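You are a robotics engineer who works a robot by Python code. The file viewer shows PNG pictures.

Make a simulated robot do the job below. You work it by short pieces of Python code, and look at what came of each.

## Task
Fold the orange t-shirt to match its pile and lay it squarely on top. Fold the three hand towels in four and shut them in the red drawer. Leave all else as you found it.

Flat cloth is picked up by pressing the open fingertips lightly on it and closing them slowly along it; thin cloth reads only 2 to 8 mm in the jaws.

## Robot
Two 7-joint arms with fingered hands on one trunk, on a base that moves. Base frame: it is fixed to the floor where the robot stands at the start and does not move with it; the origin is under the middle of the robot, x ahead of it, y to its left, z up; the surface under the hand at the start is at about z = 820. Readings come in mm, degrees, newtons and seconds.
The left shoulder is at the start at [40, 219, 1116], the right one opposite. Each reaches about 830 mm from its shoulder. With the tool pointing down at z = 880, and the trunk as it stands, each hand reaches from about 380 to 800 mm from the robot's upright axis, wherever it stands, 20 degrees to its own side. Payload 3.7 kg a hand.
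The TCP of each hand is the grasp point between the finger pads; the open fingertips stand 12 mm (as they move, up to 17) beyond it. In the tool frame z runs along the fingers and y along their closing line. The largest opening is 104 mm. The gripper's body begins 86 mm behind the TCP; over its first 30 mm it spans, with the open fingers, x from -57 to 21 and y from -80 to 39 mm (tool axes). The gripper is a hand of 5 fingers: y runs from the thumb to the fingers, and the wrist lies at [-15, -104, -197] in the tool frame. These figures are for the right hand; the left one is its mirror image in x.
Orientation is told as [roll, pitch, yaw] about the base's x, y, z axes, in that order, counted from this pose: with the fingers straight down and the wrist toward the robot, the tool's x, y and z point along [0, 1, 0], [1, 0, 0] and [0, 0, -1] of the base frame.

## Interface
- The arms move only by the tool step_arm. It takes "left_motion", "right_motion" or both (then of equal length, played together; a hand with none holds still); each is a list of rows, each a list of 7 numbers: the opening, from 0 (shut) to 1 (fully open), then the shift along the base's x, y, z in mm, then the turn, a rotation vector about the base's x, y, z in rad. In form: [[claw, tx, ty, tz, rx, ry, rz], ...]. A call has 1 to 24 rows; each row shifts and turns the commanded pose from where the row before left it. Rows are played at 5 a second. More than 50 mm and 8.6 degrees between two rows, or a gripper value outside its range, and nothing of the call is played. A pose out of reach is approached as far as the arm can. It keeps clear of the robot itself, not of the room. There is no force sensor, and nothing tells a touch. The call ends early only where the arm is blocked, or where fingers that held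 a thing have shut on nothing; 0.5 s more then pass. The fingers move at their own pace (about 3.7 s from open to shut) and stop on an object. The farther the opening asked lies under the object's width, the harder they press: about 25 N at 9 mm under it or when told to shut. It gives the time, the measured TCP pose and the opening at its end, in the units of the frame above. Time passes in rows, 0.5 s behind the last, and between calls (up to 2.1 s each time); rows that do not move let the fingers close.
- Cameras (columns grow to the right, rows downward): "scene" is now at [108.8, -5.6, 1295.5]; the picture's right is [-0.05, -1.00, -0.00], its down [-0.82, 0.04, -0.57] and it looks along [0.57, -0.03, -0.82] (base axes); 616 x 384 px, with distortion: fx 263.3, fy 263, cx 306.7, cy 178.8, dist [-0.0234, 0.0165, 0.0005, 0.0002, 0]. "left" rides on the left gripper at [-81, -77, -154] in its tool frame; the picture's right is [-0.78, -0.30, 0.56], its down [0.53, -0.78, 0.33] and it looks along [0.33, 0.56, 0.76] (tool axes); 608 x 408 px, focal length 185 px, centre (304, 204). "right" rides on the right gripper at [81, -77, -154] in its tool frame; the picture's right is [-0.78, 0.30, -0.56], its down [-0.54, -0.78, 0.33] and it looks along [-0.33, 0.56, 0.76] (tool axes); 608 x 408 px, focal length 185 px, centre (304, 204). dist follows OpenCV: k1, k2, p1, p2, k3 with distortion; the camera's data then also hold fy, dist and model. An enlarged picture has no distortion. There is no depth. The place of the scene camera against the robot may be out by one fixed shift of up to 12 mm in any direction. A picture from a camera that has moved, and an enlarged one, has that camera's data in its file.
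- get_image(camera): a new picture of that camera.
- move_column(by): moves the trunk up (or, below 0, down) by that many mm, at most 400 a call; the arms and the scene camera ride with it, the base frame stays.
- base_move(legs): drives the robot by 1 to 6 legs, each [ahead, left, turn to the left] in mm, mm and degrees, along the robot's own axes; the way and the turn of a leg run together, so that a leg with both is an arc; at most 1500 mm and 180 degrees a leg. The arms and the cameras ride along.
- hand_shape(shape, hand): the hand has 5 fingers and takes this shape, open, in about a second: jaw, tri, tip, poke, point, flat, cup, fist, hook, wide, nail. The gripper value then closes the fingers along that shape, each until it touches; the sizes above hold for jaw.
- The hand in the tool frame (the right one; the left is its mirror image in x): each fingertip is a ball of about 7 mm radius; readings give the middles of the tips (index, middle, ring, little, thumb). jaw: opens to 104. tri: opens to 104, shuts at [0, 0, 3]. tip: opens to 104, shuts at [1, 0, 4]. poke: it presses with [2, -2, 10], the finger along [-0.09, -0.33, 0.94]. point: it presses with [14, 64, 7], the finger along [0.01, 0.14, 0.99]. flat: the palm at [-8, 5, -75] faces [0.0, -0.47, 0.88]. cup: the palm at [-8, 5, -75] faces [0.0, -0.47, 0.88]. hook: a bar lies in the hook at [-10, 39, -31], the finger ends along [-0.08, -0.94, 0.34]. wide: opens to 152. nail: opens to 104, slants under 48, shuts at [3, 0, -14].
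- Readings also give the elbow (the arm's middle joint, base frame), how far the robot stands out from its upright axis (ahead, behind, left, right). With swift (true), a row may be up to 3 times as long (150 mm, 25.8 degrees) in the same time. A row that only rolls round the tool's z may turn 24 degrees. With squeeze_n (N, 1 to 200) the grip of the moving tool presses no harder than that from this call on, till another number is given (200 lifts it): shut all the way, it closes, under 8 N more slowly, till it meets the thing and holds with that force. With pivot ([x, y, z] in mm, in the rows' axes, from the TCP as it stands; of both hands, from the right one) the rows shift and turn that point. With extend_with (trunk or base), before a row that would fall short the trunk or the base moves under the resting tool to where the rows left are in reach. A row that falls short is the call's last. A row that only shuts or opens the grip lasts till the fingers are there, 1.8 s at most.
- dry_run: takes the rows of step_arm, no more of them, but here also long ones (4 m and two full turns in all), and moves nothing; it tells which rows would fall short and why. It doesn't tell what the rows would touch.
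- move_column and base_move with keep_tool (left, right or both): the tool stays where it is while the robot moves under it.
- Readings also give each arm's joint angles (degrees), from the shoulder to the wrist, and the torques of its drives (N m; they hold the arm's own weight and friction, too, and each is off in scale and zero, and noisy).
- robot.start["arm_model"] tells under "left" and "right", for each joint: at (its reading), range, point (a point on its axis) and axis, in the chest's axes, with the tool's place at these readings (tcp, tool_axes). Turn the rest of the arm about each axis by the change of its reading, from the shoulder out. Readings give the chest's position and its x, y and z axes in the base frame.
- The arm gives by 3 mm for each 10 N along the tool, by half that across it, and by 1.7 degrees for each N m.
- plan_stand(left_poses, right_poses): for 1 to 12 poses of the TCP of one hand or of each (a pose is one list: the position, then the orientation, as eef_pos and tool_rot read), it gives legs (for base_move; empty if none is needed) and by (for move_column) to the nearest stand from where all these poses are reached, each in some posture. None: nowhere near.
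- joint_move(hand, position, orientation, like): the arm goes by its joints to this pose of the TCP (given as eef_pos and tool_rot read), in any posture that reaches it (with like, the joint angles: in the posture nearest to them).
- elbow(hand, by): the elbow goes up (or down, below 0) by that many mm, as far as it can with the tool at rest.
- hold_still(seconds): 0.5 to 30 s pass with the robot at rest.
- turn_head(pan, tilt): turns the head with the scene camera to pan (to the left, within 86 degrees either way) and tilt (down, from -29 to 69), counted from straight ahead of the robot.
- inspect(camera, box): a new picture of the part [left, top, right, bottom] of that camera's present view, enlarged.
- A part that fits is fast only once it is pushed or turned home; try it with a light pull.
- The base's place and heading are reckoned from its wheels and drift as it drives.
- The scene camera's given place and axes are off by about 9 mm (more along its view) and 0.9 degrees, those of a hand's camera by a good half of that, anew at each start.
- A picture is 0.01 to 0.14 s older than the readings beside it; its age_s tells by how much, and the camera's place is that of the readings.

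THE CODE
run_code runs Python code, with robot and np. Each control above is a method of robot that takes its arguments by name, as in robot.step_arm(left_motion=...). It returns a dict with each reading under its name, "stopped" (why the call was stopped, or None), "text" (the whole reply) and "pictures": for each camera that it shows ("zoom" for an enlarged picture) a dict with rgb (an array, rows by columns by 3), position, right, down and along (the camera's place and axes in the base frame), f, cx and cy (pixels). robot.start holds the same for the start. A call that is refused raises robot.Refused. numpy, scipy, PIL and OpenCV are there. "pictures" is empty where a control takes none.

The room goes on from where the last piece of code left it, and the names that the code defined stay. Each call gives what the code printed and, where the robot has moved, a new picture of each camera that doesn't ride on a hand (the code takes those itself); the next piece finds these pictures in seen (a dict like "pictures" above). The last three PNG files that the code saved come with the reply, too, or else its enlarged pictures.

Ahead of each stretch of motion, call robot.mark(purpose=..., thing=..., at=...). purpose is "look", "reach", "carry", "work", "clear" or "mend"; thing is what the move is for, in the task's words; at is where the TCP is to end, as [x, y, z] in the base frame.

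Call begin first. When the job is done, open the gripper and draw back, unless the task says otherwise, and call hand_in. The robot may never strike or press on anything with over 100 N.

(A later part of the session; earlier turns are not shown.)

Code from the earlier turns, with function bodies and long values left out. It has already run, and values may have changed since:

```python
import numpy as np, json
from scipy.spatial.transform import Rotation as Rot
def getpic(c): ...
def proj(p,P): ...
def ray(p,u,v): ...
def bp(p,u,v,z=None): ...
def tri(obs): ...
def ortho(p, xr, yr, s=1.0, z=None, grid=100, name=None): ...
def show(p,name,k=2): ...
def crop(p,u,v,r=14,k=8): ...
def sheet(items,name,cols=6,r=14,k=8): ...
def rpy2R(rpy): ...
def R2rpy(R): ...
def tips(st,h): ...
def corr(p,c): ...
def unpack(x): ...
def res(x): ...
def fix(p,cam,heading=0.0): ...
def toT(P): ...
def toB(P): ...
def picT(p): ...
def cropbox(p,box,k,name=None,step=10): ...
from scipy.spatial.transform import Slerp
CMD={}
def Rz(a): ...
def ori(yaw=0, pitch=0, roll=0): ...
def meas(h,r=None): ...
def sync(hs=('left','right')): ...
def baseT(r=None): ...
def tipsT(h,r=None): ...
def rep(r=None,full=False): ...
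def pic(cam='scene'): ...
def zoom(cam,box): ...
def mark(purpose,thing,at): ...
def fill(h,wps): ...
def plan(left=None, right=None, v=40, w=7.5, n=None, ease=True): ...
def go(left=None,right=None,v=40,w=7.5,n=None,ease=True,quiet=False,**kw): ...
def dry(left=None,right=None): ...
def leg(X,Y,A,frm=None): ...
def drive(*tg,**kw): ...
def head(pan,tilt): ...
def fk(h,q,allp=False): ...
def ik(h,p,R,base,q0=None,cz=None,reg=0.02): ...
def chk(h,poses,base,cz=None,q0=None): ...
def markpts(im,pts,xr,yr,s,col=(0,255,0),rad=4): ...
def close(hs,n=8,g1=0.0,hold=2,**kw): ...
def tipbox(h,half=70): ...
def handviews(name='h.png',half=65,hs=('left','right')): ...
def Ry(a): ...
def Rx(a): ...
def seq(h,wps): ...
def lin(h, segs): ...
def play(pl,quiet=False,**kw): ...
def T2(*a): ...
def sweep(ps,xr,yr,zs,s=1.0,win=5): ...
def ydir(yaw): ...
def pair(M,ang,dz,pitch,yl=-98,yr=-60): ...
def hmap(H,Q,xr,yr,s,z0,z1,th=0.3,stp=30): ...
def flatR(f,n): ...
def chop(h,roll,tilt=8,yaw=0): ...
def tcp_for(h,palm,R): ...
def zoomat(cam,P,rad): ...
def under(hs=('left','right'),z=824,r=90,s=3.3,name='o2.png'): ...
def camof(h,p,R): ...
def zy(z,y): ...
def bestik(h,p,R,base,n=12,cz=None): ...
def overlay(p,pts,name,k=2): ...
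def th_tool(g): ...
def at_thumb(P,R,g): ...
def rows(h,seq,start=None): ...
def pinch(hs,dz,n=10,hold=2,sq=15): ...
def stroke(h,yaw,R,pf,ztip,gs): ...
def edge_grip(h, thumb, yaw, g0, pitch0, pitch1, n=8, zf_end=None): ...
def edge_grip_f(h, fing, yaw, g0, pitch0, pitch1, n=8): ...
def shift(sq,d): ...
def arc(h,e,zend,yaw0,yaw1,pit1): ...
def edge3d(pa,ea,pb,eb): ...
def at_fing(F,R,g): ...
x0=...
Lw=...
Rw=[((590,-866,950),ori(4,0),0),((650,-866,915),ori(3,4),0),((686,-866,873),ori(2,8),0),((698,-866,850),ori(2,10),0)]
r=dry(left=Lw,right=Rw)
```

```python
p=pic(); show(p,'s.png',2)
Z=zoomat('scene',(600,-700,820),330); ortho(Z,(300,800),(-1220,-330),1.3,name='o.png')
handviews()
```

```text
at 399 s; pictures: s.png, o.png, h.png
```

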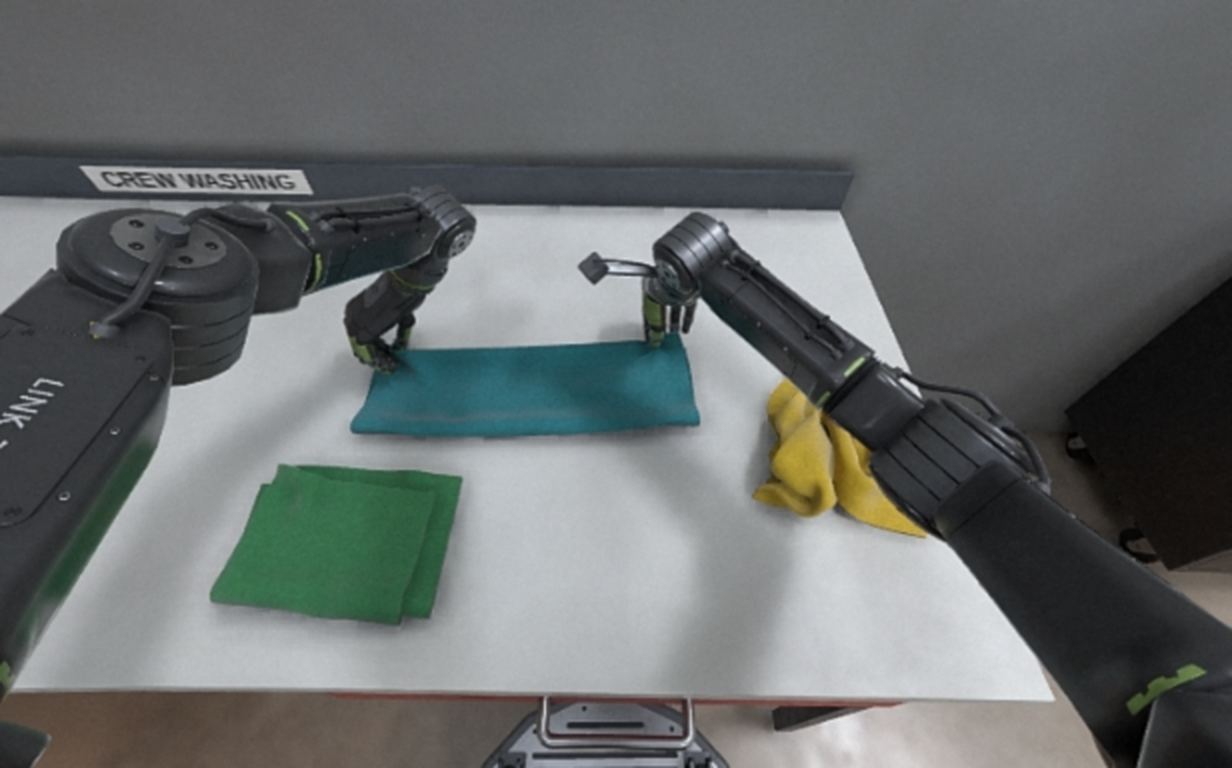

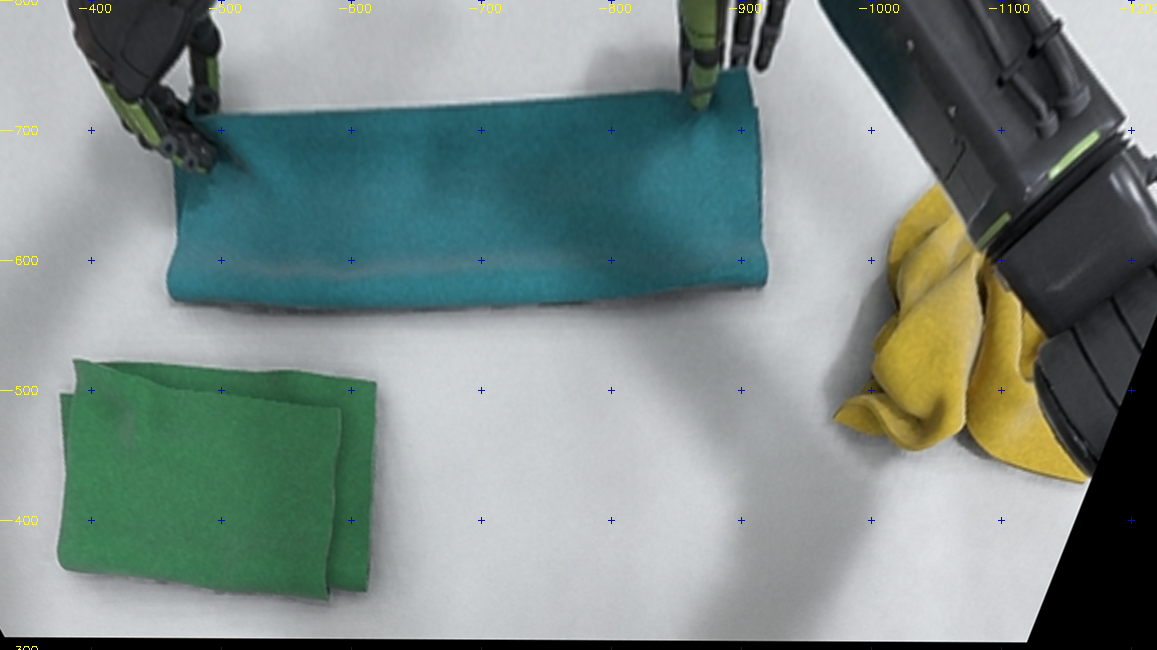

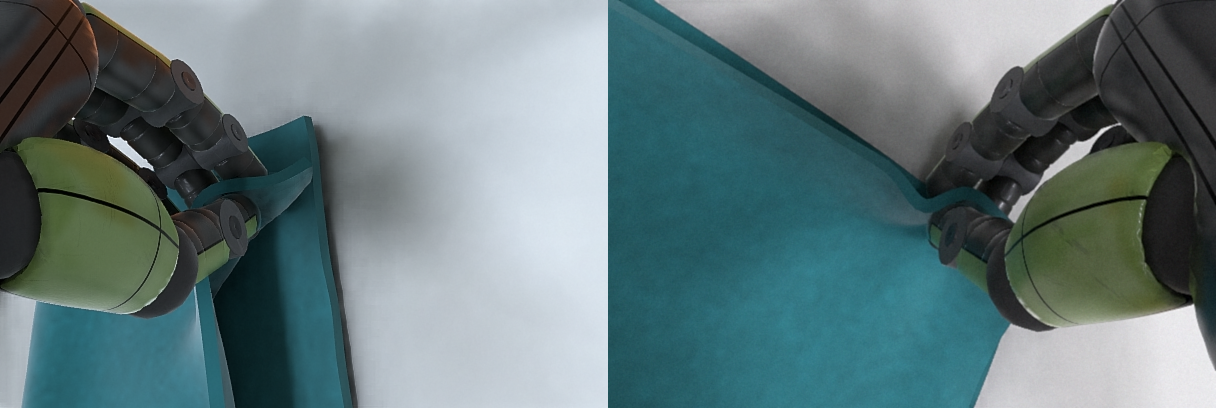

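```python
def rel_thumb(h,g1=0.5,n=9,R1=None,d=(0,0,0)):
    p,R,g=CMD[h]; th=p+R@th_tool(0.06); R1=R if R1 is None else R1
    sl=Slerp([0,1],Rot.from_matrix([R,R1])); out=[]
    for f_ in np.linspace(0,1,n+1)[1:]:
        gg=0.06+(g1-0.06)*f_; Ri=sl(f_).as_matrix()
        out.append((at_thumb(th+np.array(d,float)*f_,Ri,gg),Ri,gg))
    return out
rl=rel_thumb('left',0.5,9,ori(100,0),(0,8,-3)); rr=rel_thumb('right',0.5,9,ori(2,0),(5,0,-3))
print(rl[-1][0],rr[-1][0])
r=dry(left=[rl[-1]],right=[rr[-1]])
mark('clear','teal hand towel',rl[-1][0])
if r['text'].startswith('every row'):
    play({'left':rl,'right':rr})
    Z=zoomat('scene',(600,-700,820),330); ortho(Z,(300,800),(-1220,-330),1.3,name='o.png')
    handviews(half=90)
```

```text
[ 676.53 -475.09  849.  ] [ 725.43 -865.22  848.98]
every row is in reach
left fingertips at the last pose, as now bent (base frame): [[786.0, -248.0, 846.0], [771.0, -256.0, 846.0], [758.0, -266.0, 849.0], [743.0, -272.0, 861.0], [785.0, -262.0, 849.0]]
right fingertips at the last pose, as now bent (base frame): [[950.0, -609.0, 846.0], [955.0, -626.0, 847.0], [957.0, -642.0, 850.0], [964.0, -656.0, 863.0], [940.0, -618.0, 849.0]]
t 401.4 stopped: None base [  98.73 -791.21    0.  ] chest z 1228.8
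  left T [ 677.  -474.6  849.1] rpy [  0.1   0.  100.2] err [0.5 0.5 0.1] w 50.2 tipz [845.  844.3 849.1 860.7 846.6] elb [ 439. -480. 1188.]
  right T [ 725.3 -864.1  849.2] rpy [-0.2  0.   2.1] err [-0.1  1.1  0.2] w 50.0 tipz [845.3 844.6 849.5 861.2 845.8] elb [  386. -1062.  1038.]
at 401 s; pictures: scene, o.png, h.png
```

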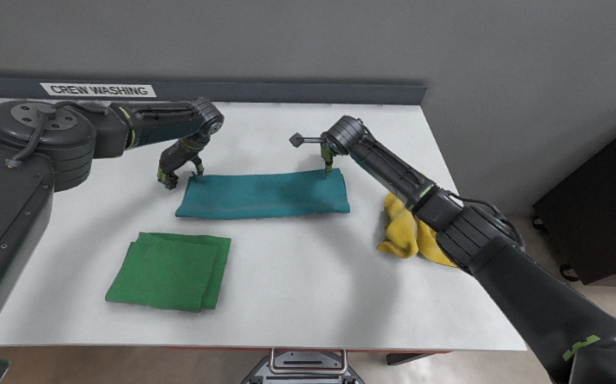

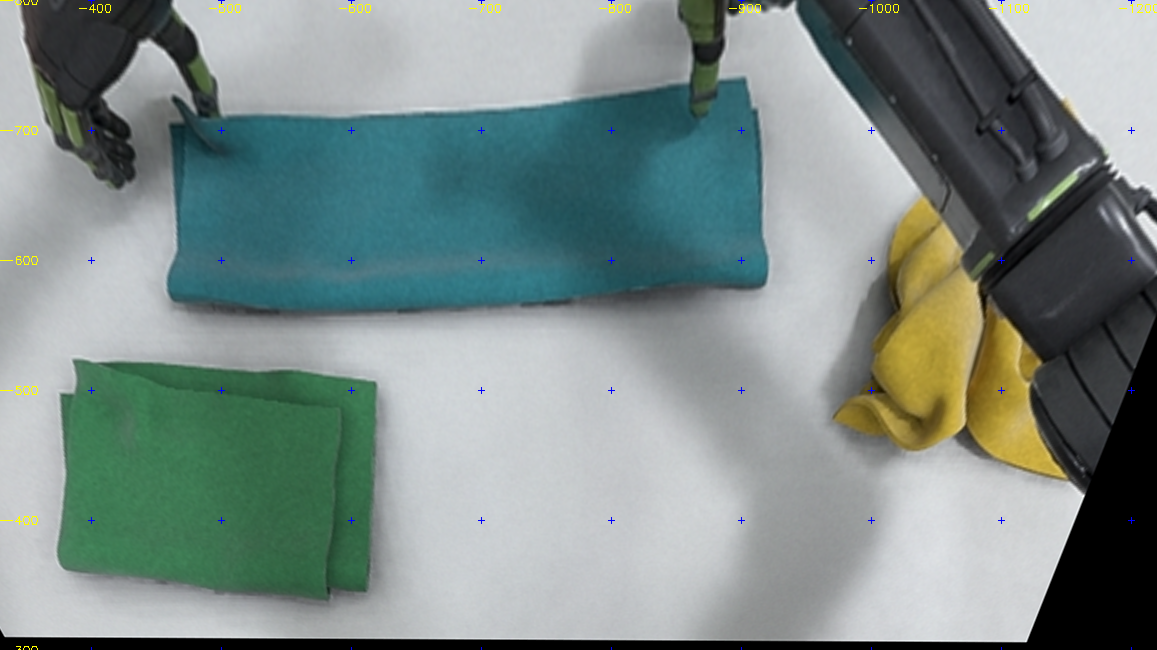

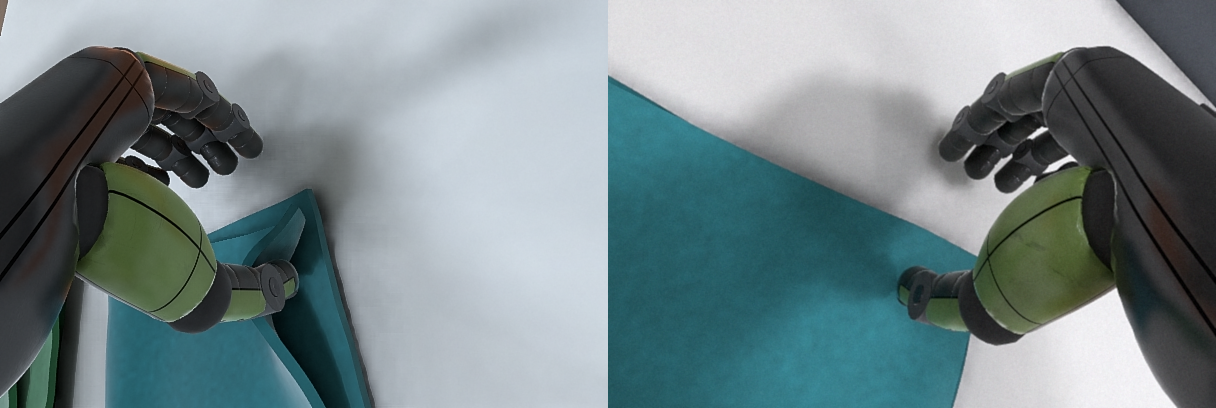

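```python
Za=zoom('left',tipbox('left',60)); show(Za,'a.png',2)
Zb=zoomat('scene',(670,-490,835),70); show(Zb,'b.png',2)
print(tipsT('left').round(0))
```

```text
[[ 677. -441.  845.]
 [ 660. -444.  844.]
 [ 644. -447.  849.]
 [ 629. -446.  861.]
 [ 684. -508.  847.]]
at 401 s; pictures: a.png, b.png
```

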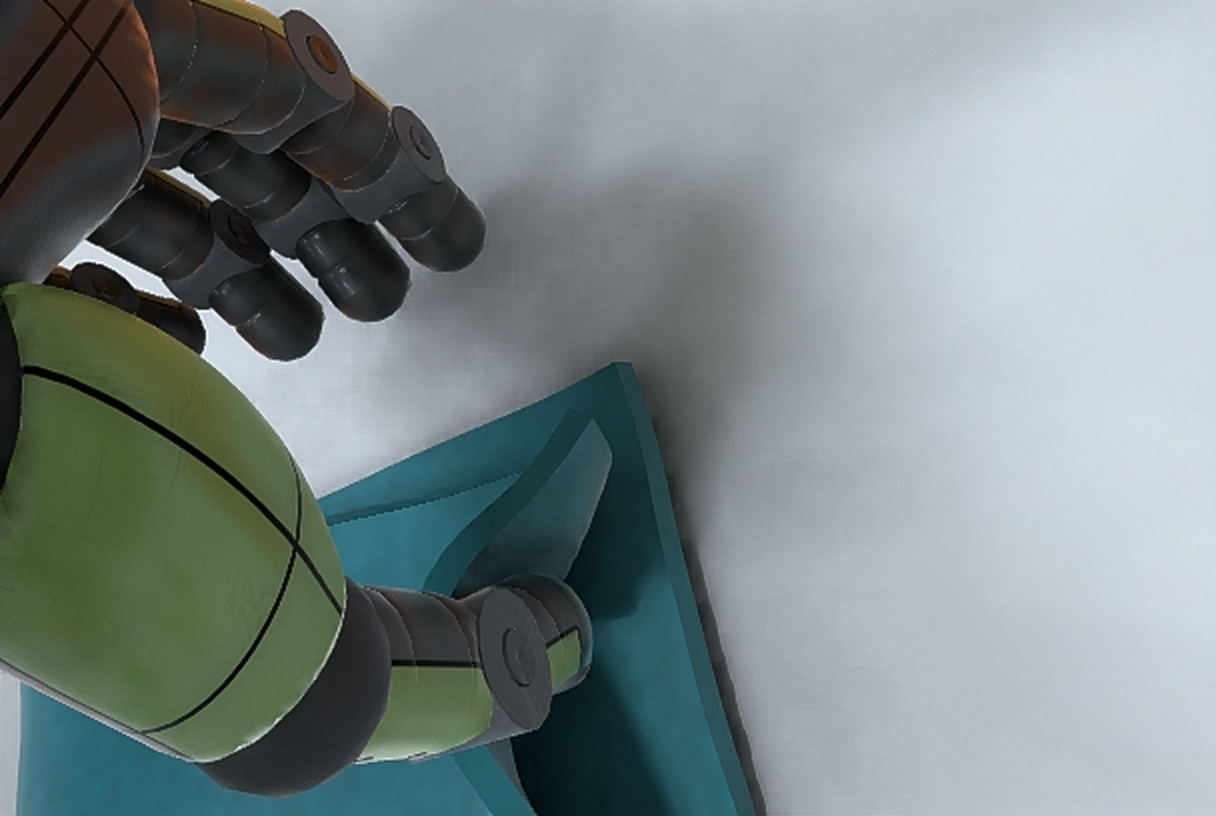

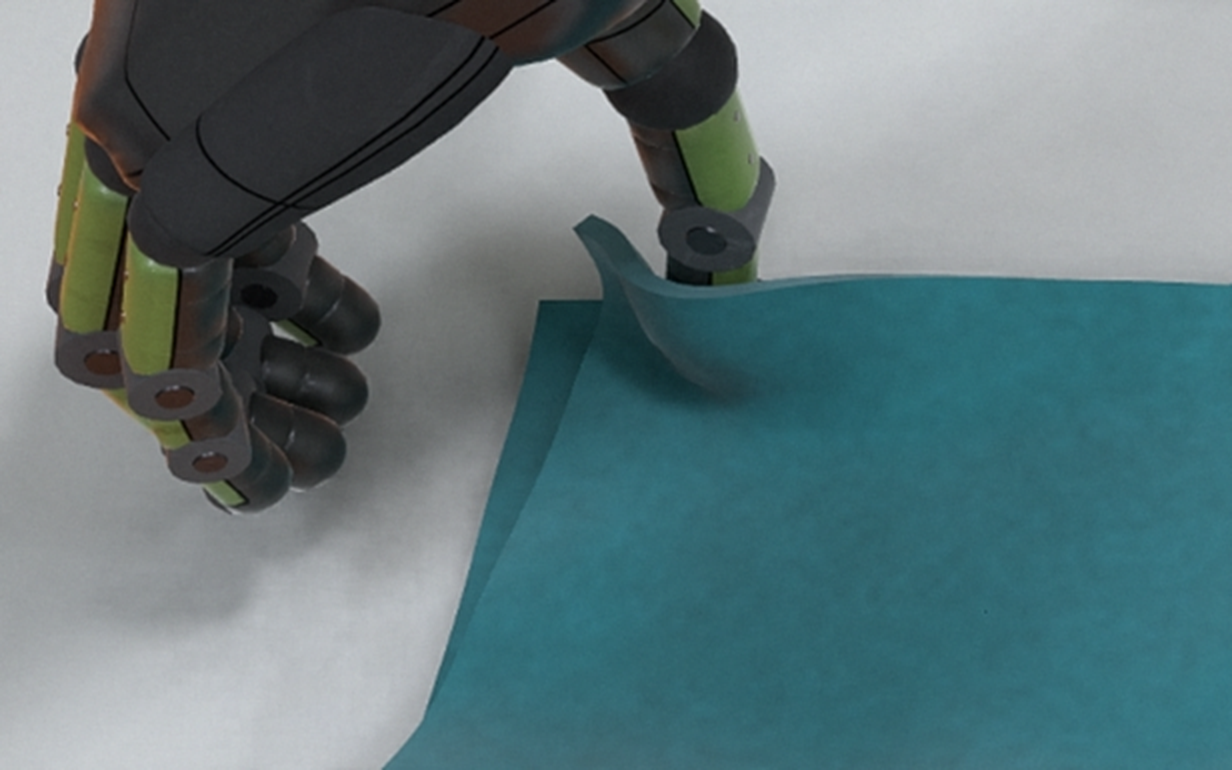

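```python
L=[((712,-472,853),ori(85,0),0.5),((700,-465,905),ori(50,0),0.5),((665,-470,925),ori(-20,0),0.47),((632,-486,895),ori(-88,-8),0.45)]
Rr=[((735,-866,875),ori(2,0),0.5),((690,-900,940),ori(2,0),0.5),((570,-990,990),ori(5,0),0.48),((470,-1060,1010),ori(10,0),0.45)]
r=dry(left=L,right=Rr)
if r['text'].startswith('every row'):
    mark('reach','teal hand towel',L[-1][0])
    go(left=L,right=Rr,v=40,w=8.2)
    Z=zoomat('scene',(600,-700,820),330); ortho(Z,(300,800),(-1220,-330),1.3,z=830,name='o.png')
    show(Z,'s.png',2)
    under(('left',),z=828,r=110,s=3)
```

```text
every row is in reach
left fingertips at the last pose, as now bent (base frame): [[750.0, -316.0, 896.0], [766.0, -310.0, 896.0], [781.0, -304.0, 900.0], [797.0, -300.0, 912.0], [735.0, -251.0, 888.0]]
right fingertips at the last pose, as now bent (base frame): [[783.0, -857.0, 1007.0], [791.0, -873.0, 1007.0], [798.0, -888.0, 1011.0], [806.0, -899.0, 1023.0], [727.0, -893.0, 1008.0]]
t 406.8 stopped: None base [  98.73 -791.21    0.  ] chest z 1228.3
  left T [ 632.5 -486.2  896.3] rpy [ -0.2  -8.4 -87.9] err [ 0.5 -0.2  1.3] w 47.5 tipz [896.9 897.1 900.5 912.9 888.2] elb [ 360. -355. 1164.]
  right T [  470.1 -1059.   1011.2] rpy [-0.2  0.3 10. ] err [0.1 1.  1.2] w 48.0 tipz [1007.2 1007.2 1011.8 1024.1 1008.5] elb [  187. -1315.  1156.]
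at 407 s; pictures: scene, o.png, s.png, o2.png
```

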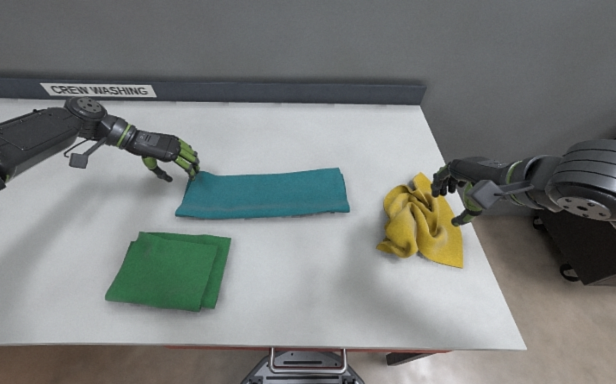

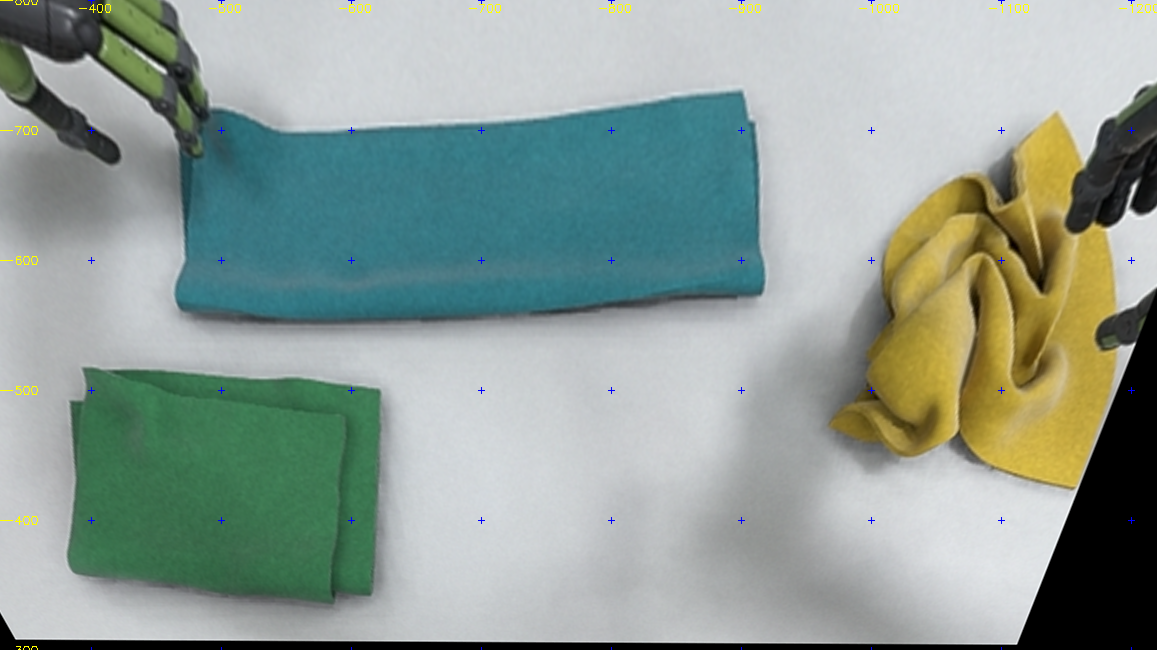

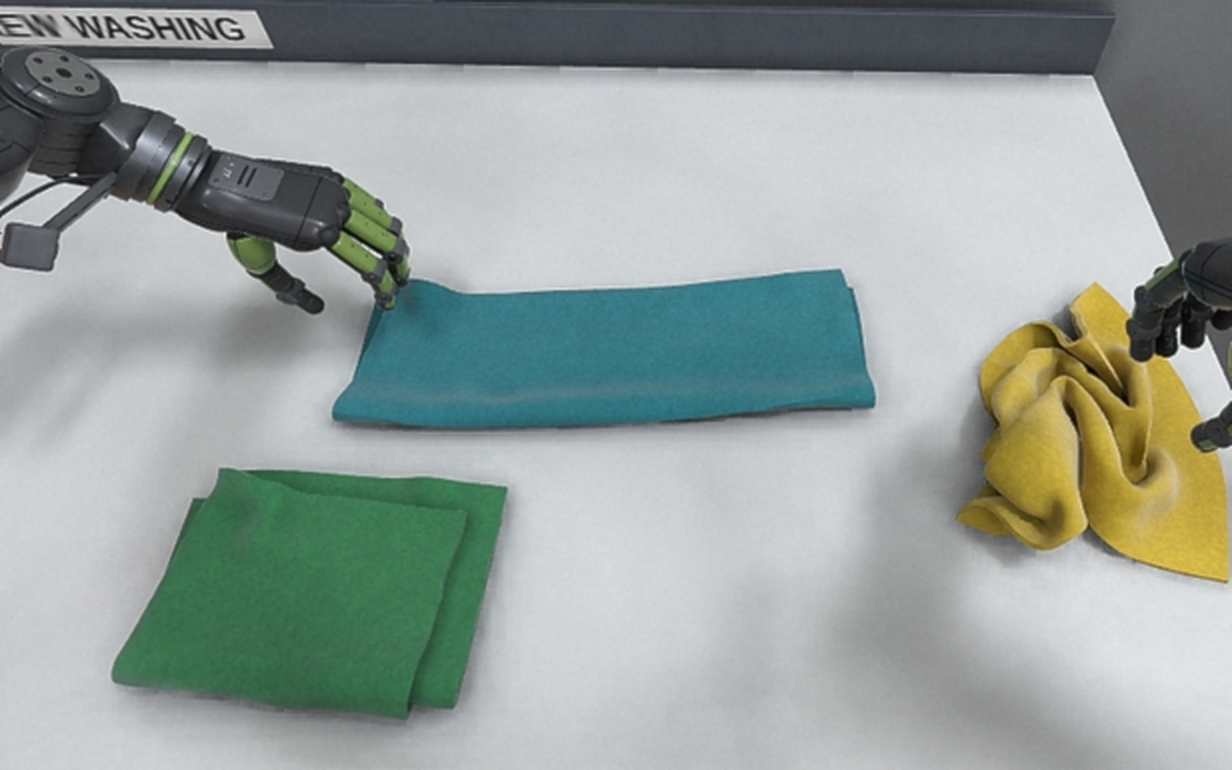

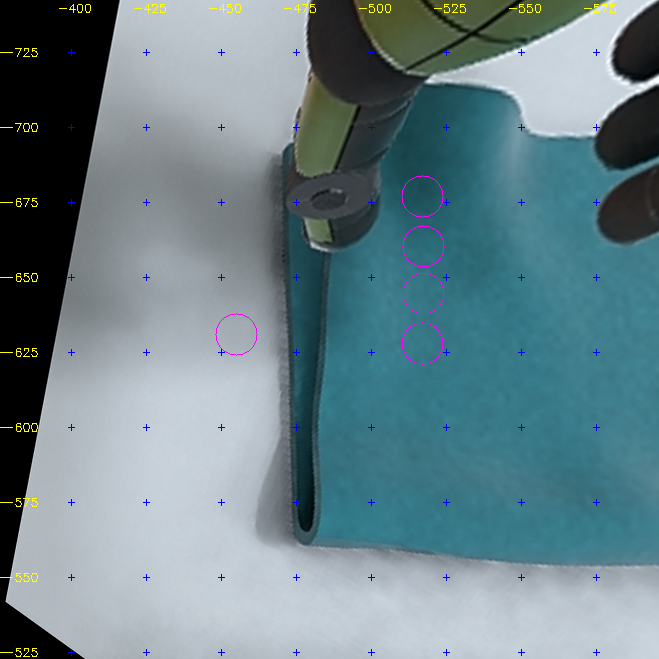

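```python
st,cl=edge_grip('left',(626,-461,826.5),-89,0.46,-5.5,-9,n=9)
print(st[0],[np.round(c[0],1) for c in cl[::2]])
mark('reach','teal hand towel',st[0])
play({'left':lin('left',[(st[0]+[0,0,22],st[1],st[2],2),(st[0]+[0,0,6],None,None,1),(st[0],None,None,2)])})
print(tipsT('left').round(1))
handviews(half=70,hs=('left',))
```

```text
[ 626.55 -492.43  833.04] [array([ 626.6, -495.1,  833.1]), array([ 626.7, -500.3,  833.3]), array([ 626.8, -505.6,  833.7]), array([ 626.9, -510.8,  835.2]), array([ 626.9, -512. ,  837.9])]
t 408.3 stopped: None base [  98.73 -791.21    0.  ] chest z 1228.4
  left T [ 627.  -492.3  833.8] rpy [ -0.2  -5.7 -88.9] err [0.4 0.1 0.8] w 47.9 tipz [833.2 833.2 836.5 848.9 827.5] elb [ 368. -374. 1134.]
  right T [  470.  -1059.3  1011.2] rpy [-0.2  0.3 10. ] err [0.  0.7 1.2] w 48.0 tipz [1007.2 1007.2 1011.8 1024.1 1008.5] elb [  187. -1315.  1155.]
[[ 621.7 -523.9  833.2]
 [ 638.8 -523.4  833.2]
 [ 654.4 -523.9  836.5]
 [ 671.2 -524.5  848.9]
 [ 624.9 -461.2  827.5]]
at 408 s; pictures: scene, h.png
```

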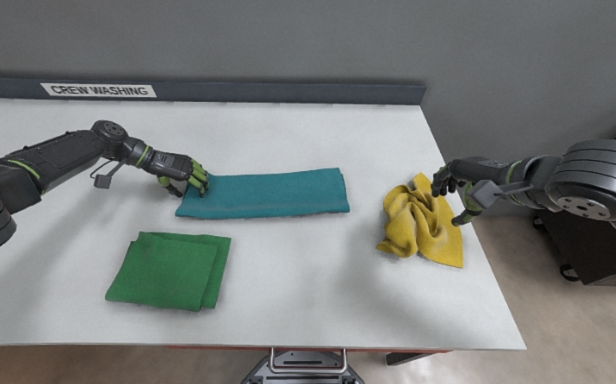

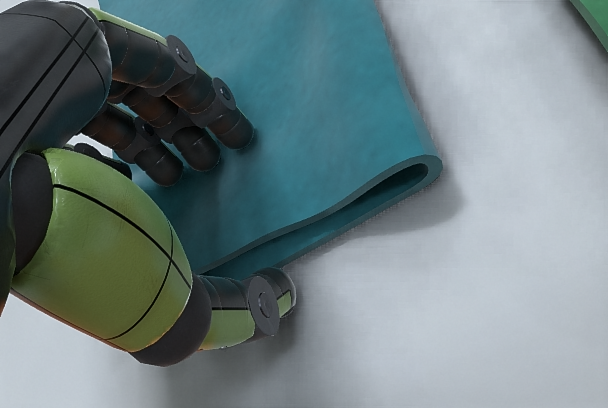

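```python
play({'left':lin('left',[(st[0]+[0,0,-3],None,None,1)])})
print(tipsT('left').round(1))
handviews(half=50,hs=('left',))
```

```text
t 409.0 stopped: None base [  98.73 -791.21    0.  ] chest z 1228.3
  left T [ 627.2 -492.   833.3] rpy [ -0.1  -5.6 -88.9] err [0.6 0.5 3.3] w 48.2 tipz [832.7 832.6 836.  848.4 827. ] elb [ 368. -375. 1133.]
  right T [  469.8 -1059.4  1011.2] rpy [-0.2  0.2 10. ] err [-0.2  0.6  1.2] w 48.0 tipz [1007.3 1007.2 1011.9 1024.1 1008.4] elb [  187. -1315.  1155.]
[[ 621.9 -523.6  832.7]
 [ 639.1 -523.1  832.6]
 [ 654.6 -523.5  836. ]
 [ 671.4 -524.2  848.4]
 [ 625.1 -460.9  827. ]]
at 409 s; pictures: scene, h.png
```

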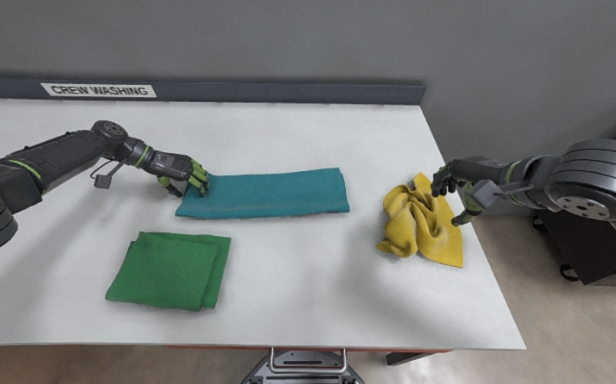

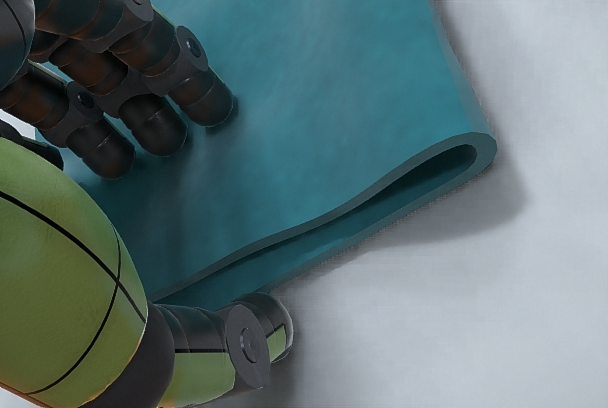

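```python
c2=shift(cl,(0,0,-2.5)); c2=c2+[c2[-1]]*2
mark('reach','teal hand towel',c2[-1][0])
play({'left':c2},squeeze_n=15)
Za=zoom('left',tipbox('left',70)); show(Za,'a.png',2)
Zb=zoomat('scene',(630,-510,835),110); show(Zb,'b.png',2)
```

```text
t 411.7 stopped: None base [  98.73 -791.21    0.  ] chest z 1228.5
  left T [ 627.2 -511.8  836. ] rpy [ -0.2  -9.  -89. ] err [0.3 0.1 0.6] w 12.1 tipz [834.3 833.6 836.6 848.8 835.6] elb [ 369. -377. 1131.]
  right T [  470.1 -1059.4  1011.2] rpy [-0.2  0.3 10. ] err [0.1 0.6 1.2] w 48.0 tipz [1007.2 1007.2 1011.8 1024.1 1008.5] elb [  187. -1315.  1156.]
at 412 s; pictures: scene, a.png, b.png
```

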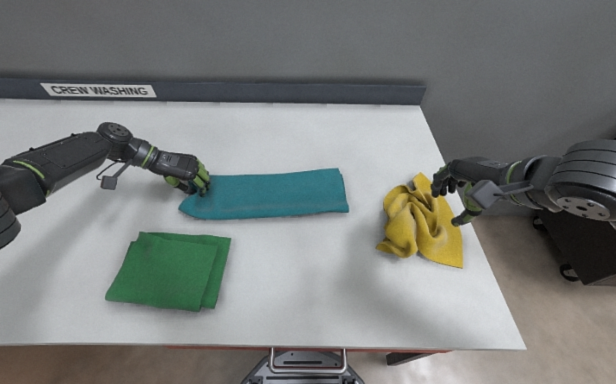

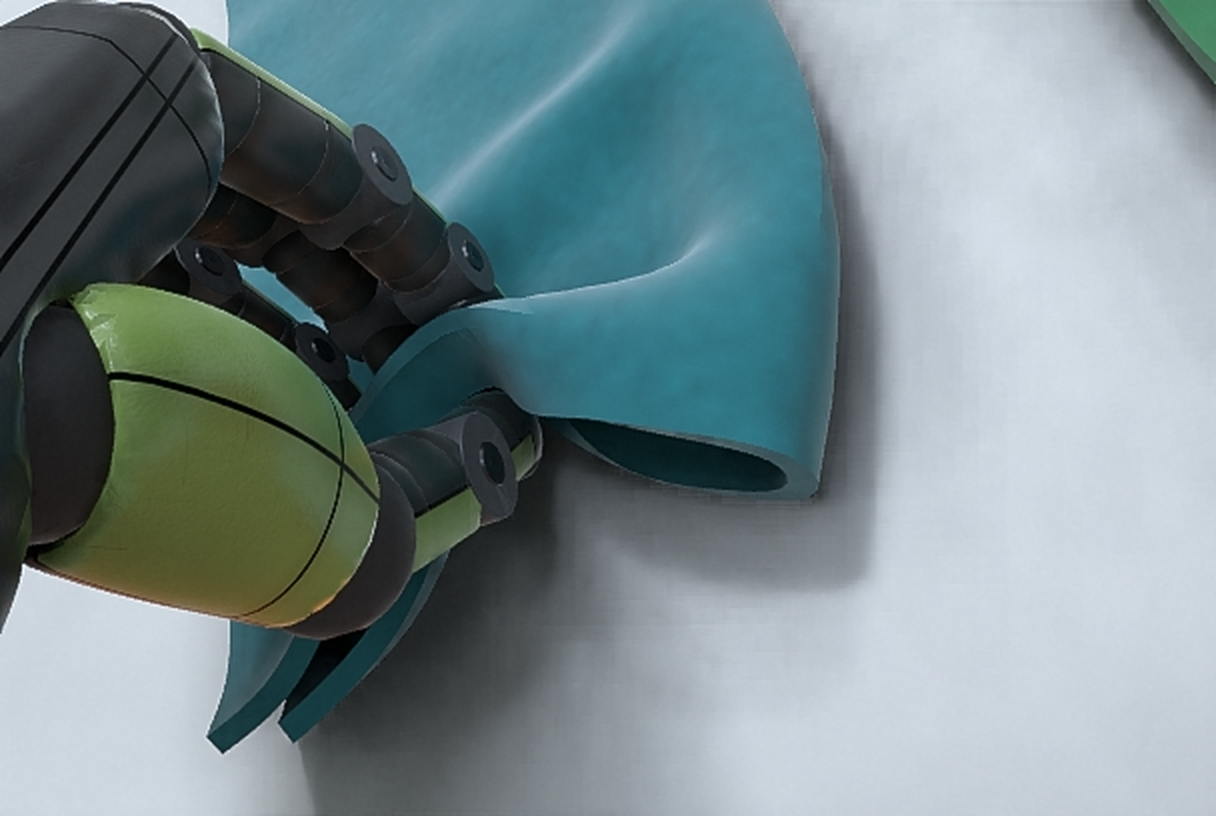

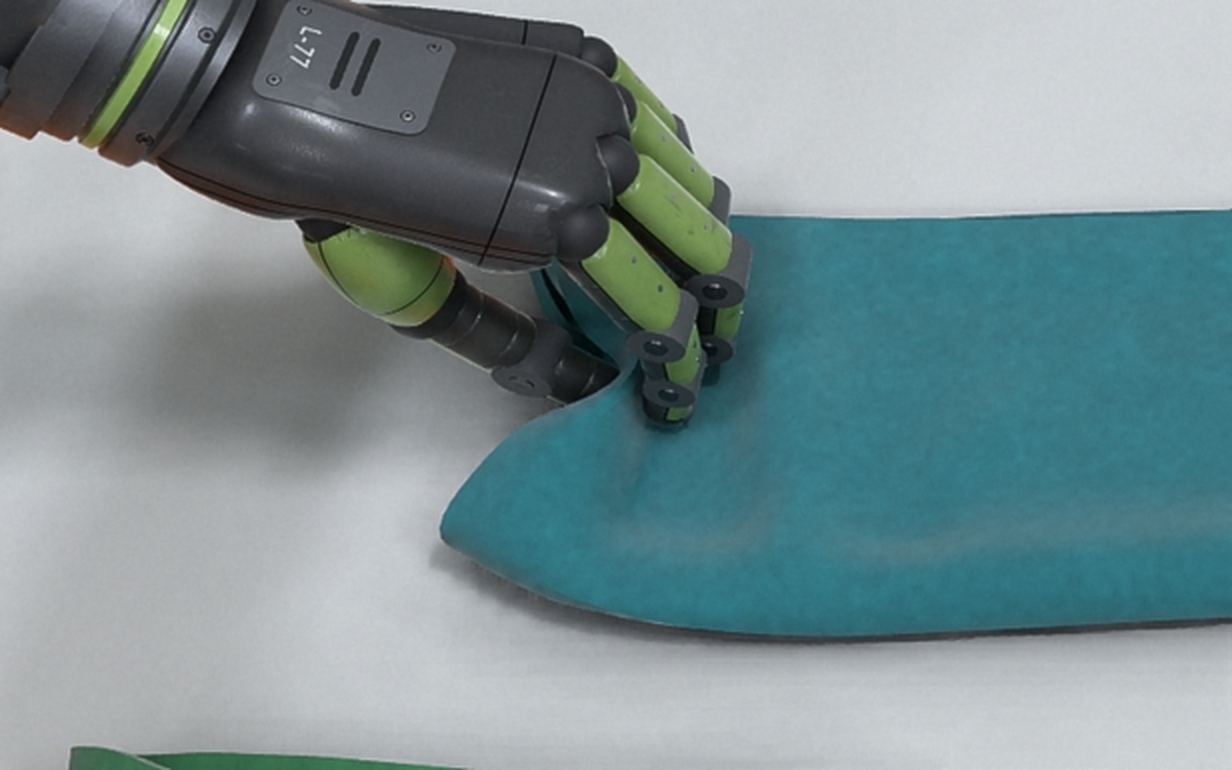

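```python
A=[((627,-522,872),ori(-89,-9),0),((630,-575,935),ori(-88,-5),0),((634,-680,968),ori(-87,3),0),((638,-780,945),ori(-86,10),0),((640,-835,905),ori(-85,14),0)]
r=dry(left=A+[((642,-885,855),ori(-85,15),0)])
if r['text'].startswith('every row'):
    mark('work','teal hand towel',(642,-885,855))
    go(left=A,v=28)
    Z=zoomat('scene',(620,-760,830),230); show(Z,'s.png',2)
    p=pic('left'); show(p,'a.png',2)
    p=pic('right'); show(p,'b.png',2)
```

```text
every row is in reach
left fingertips at the last pose, as now bent (base frame): [[870.0, -674.0, 848.0], [885.0, -668.0, 848.0], [899.0, -659.0, 853.0], [915.0, -657.0, 865.0], [867.0, -658.0, 857.0]]
t 416.0 stopped: None base [  98.73 -791.21    0.  ] chest z 1228.0
  left T [ 640.  -834.9  905.5] rpy [  0.   13.8 -85.2] err [-0.   0.1  0.5] w 6.0 tipz [899.4 899.6 904.7 915.8 905.7] elb [ 454. -573. 1205.]
  right T [  470.2 -1060.4  1010.9] rpy [-0.2  0.3 10. ] err [ 0.2 -0.4  0.9] w 48.0 tipz [1006.9 1006.9 1011.5 1023.8 1008.2] elb [  188. -1315.  1154.]
at 416 s; pictures: scene, s.png, a.png, b.png
```

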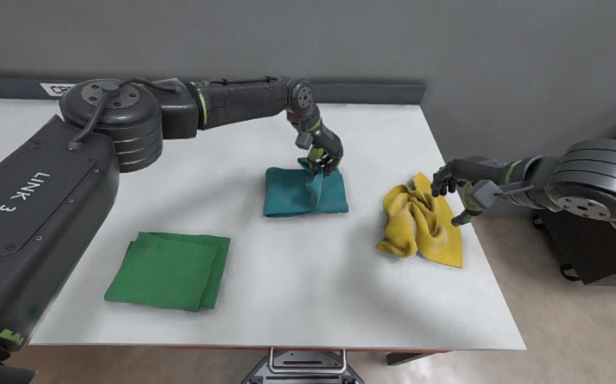

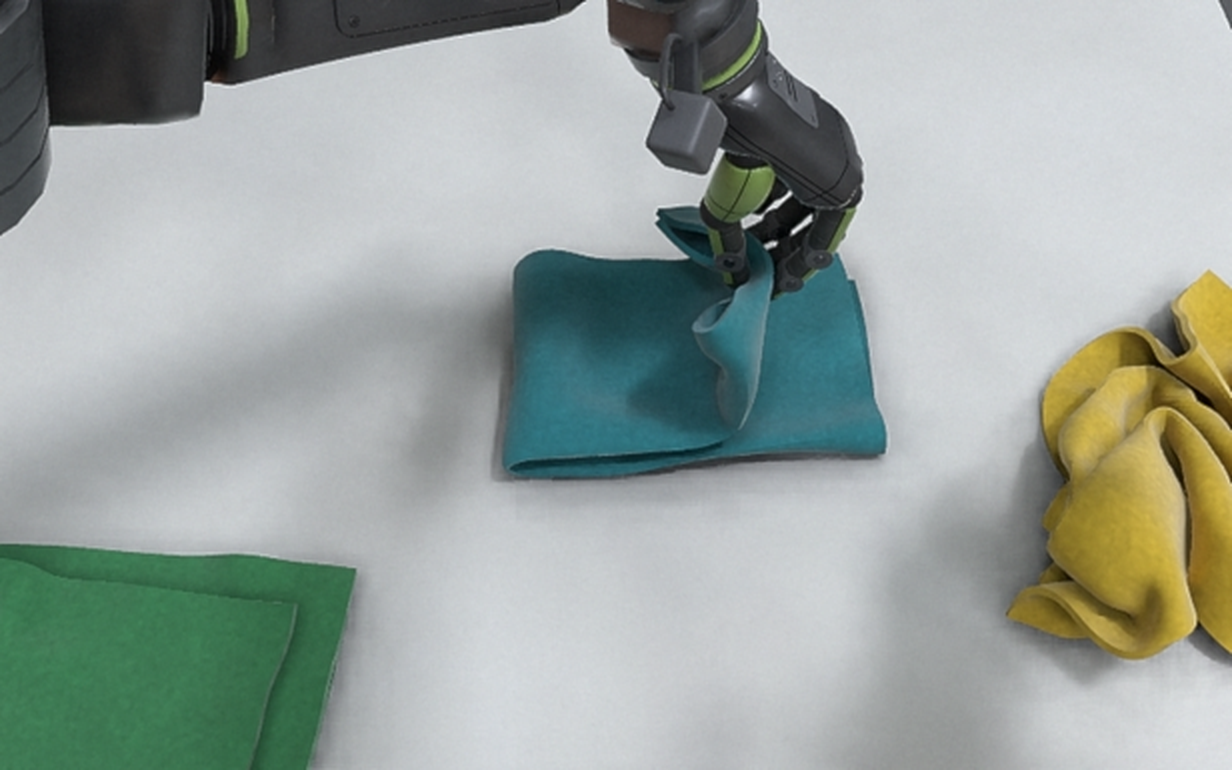

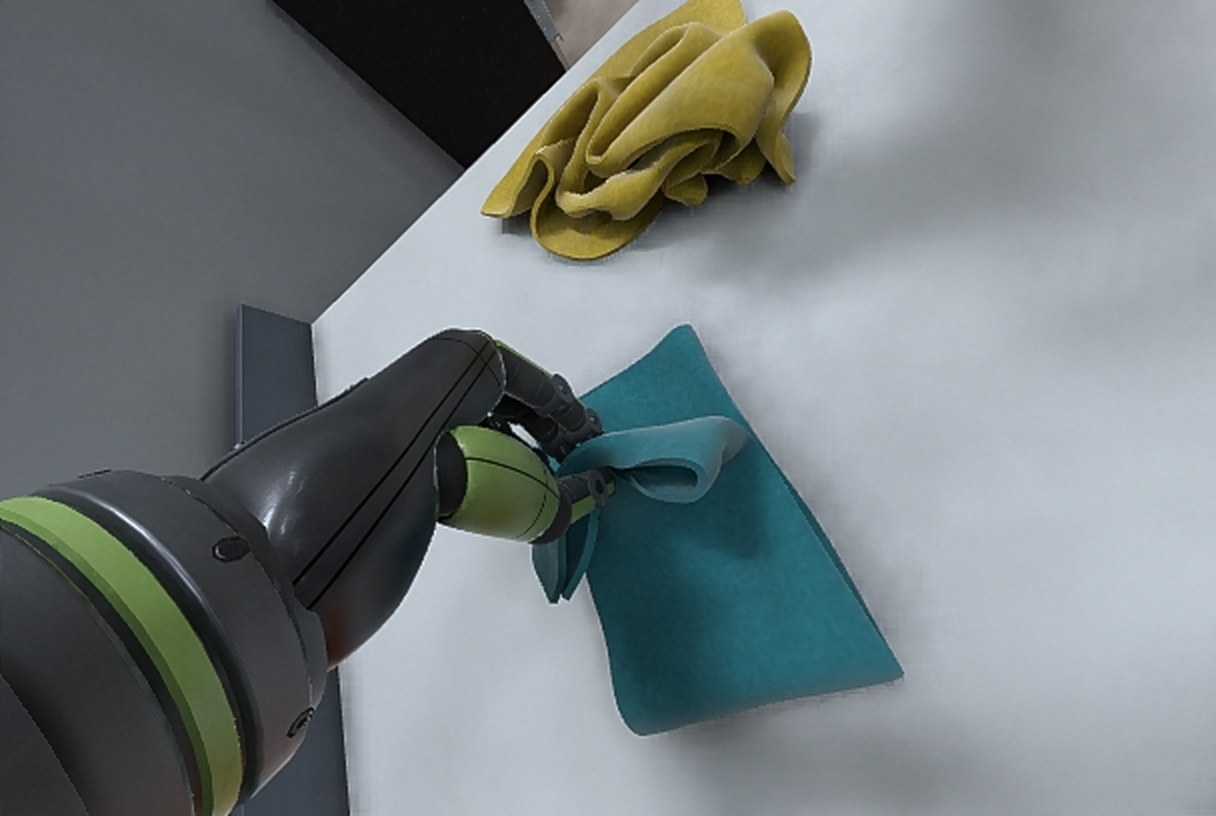

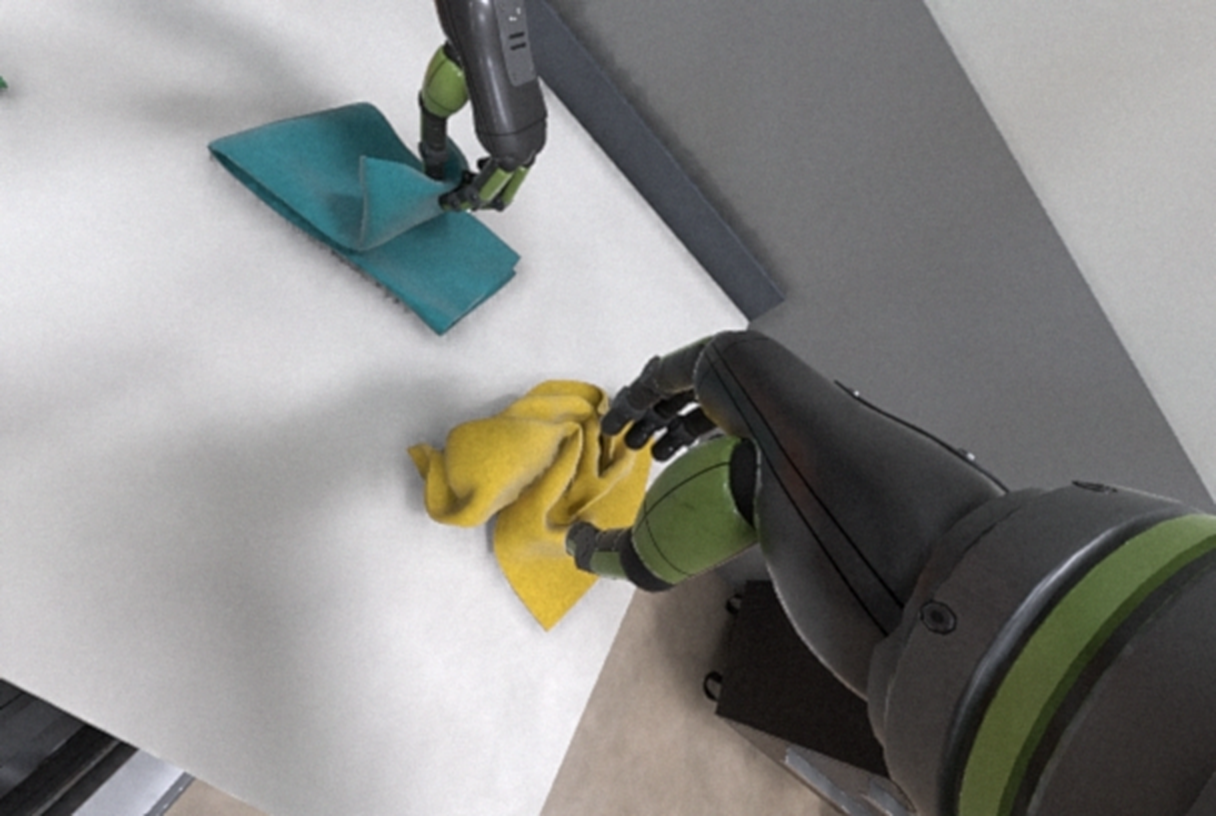

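```python
ortho(Z,(500,780),(-960,-620),3,z=832,grid=25,name='o.png')
pl=pic('left'); ortho(pl,(500,780),(-960,-620),3,z=832,grid=25,name='o2.png')
for pt in (20,25,30): dry(left=[((642,-885,860),ori(-85,pt),0),((643,-925,855),ori(-85,pt-10),0.3)])
```

```text
every row is in reach
left fingertips at the last pose, as now bent (base frame): [[880.0, -712.0, 850.0], [897.0, -703.0, 850.0], [910.0, -694.0, 855.0], [926.0, -691.0, 866.0], [879.0, -694.0, 855.0]]
left hand would fall short: row 1, 2 (row 1: joint 2 at its end (1 is at the shoulder); short by 3.0 mm and 1.0 degrees; the last pose is in reach with the trunk moved by -50.0 mm; with extend_with the robot looks for a place from which the rows are in reach)
left fingertips at the last pose, as now bent (base frame): [[880.0, -712.0, 849.0], [897.0, -703.0, 849.0], [910.0, -694.0, 854.0], [926.0, -692.0, 865.0], [879.0, -694.0, 855.0]]
left hand would fall short: row 1, 2 (row 1: joint 2 at its end (1 is at the shoulder); short by 13.0 mm and 3.0 degrees; the last pose is in reach with the trunk moved by -100.0 mm; with extend_with the robot looks for a place from which the rows are in reach)
left fingertips at the last pose, as now bent (base frame): [[880.0, -711.0, 848.0], [897.0, -702.0, 849.0], [910.0, -693.0, 854.0], [927.0, -693.0, 865.0], [879.0, -694.0, 856.0]]
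at 416 s; pictures: scene, o.png, o2.png
```

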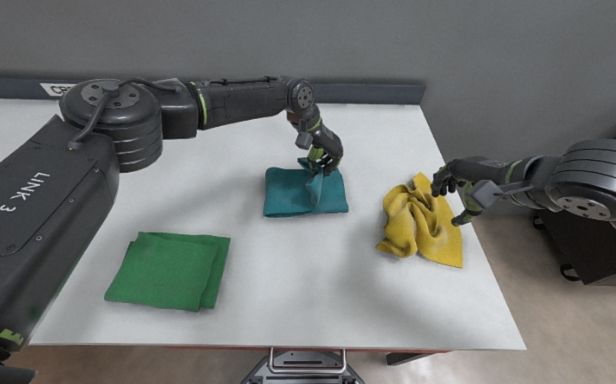

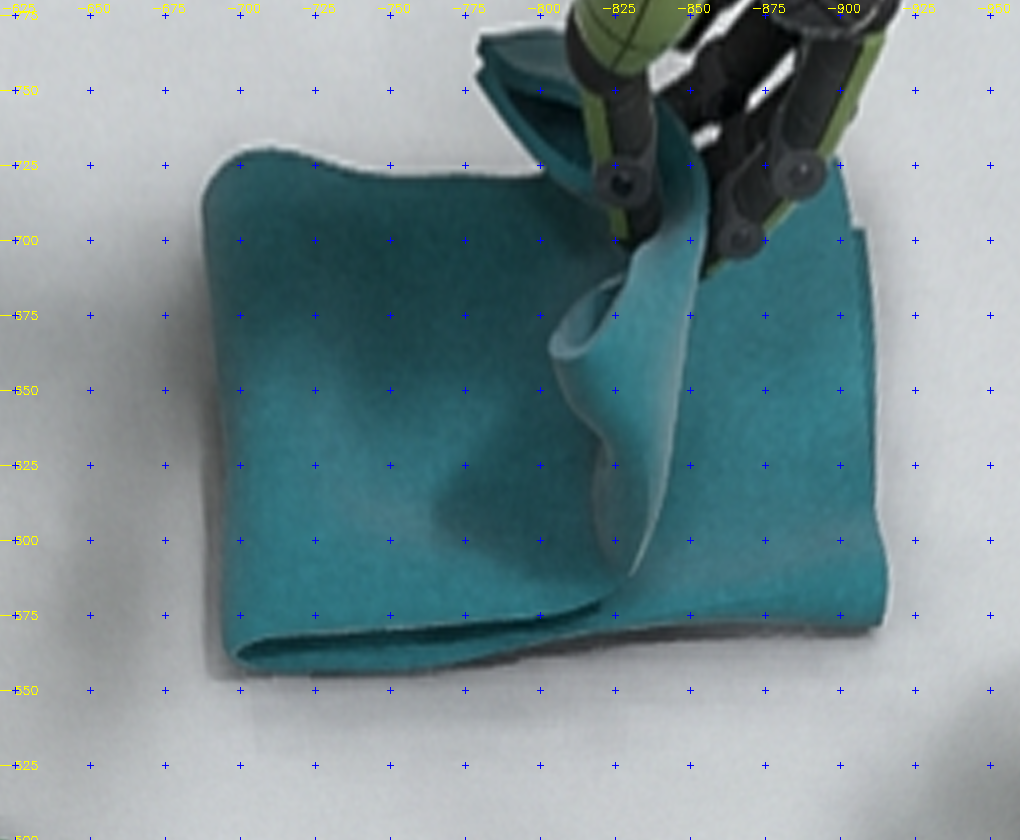

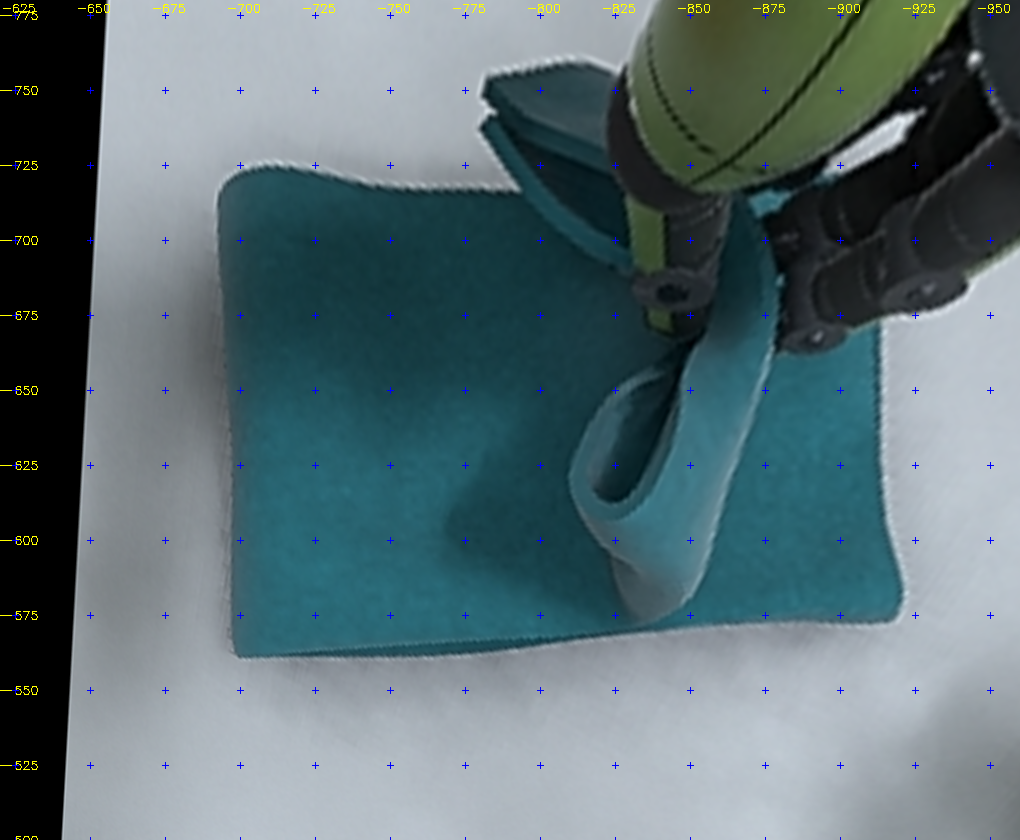

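```python
mark('work','teal hand towel',(642,-878,862))
go(left=[((641,-862,882),ori(-85,18),0),((642,-878,862),ori(-85,20),0)],v=16)
Z=zoomat('scene',(640,-820,840),150); show(Z,'s.png',2)
Za=zoom('left',tipbox('left',90)); show(Za,'a.png',2)
Zr=zoomat('right',(640,-850,850),130); show(Zr,'b.png',2)
```

```text
t 417.4 stopped: None base [  98.73 -791.21    0.  ] chest z 1229.2
  left T [ 641.7 -878.1  862.6] rpy [ -0.3  19.8 -85.2] err [-0.3 -0.1  0.6] w 6.0 tipz [855.5 855.9 861.2 871.7 863.4] elb [ 433. -661. 1159.]
  right T [  470.2 -1061.2  1010.8] rpy [-0.2  0.2 10. ] err [ 0.2 -1.2  0.8] w 48.0 tipz [1006.9 1006.8 1011.5 1023.7 1008. ] elb [  187. -1315.  1156.]
at 417 s; pictures: scene, s.png, a.png, b.png
```

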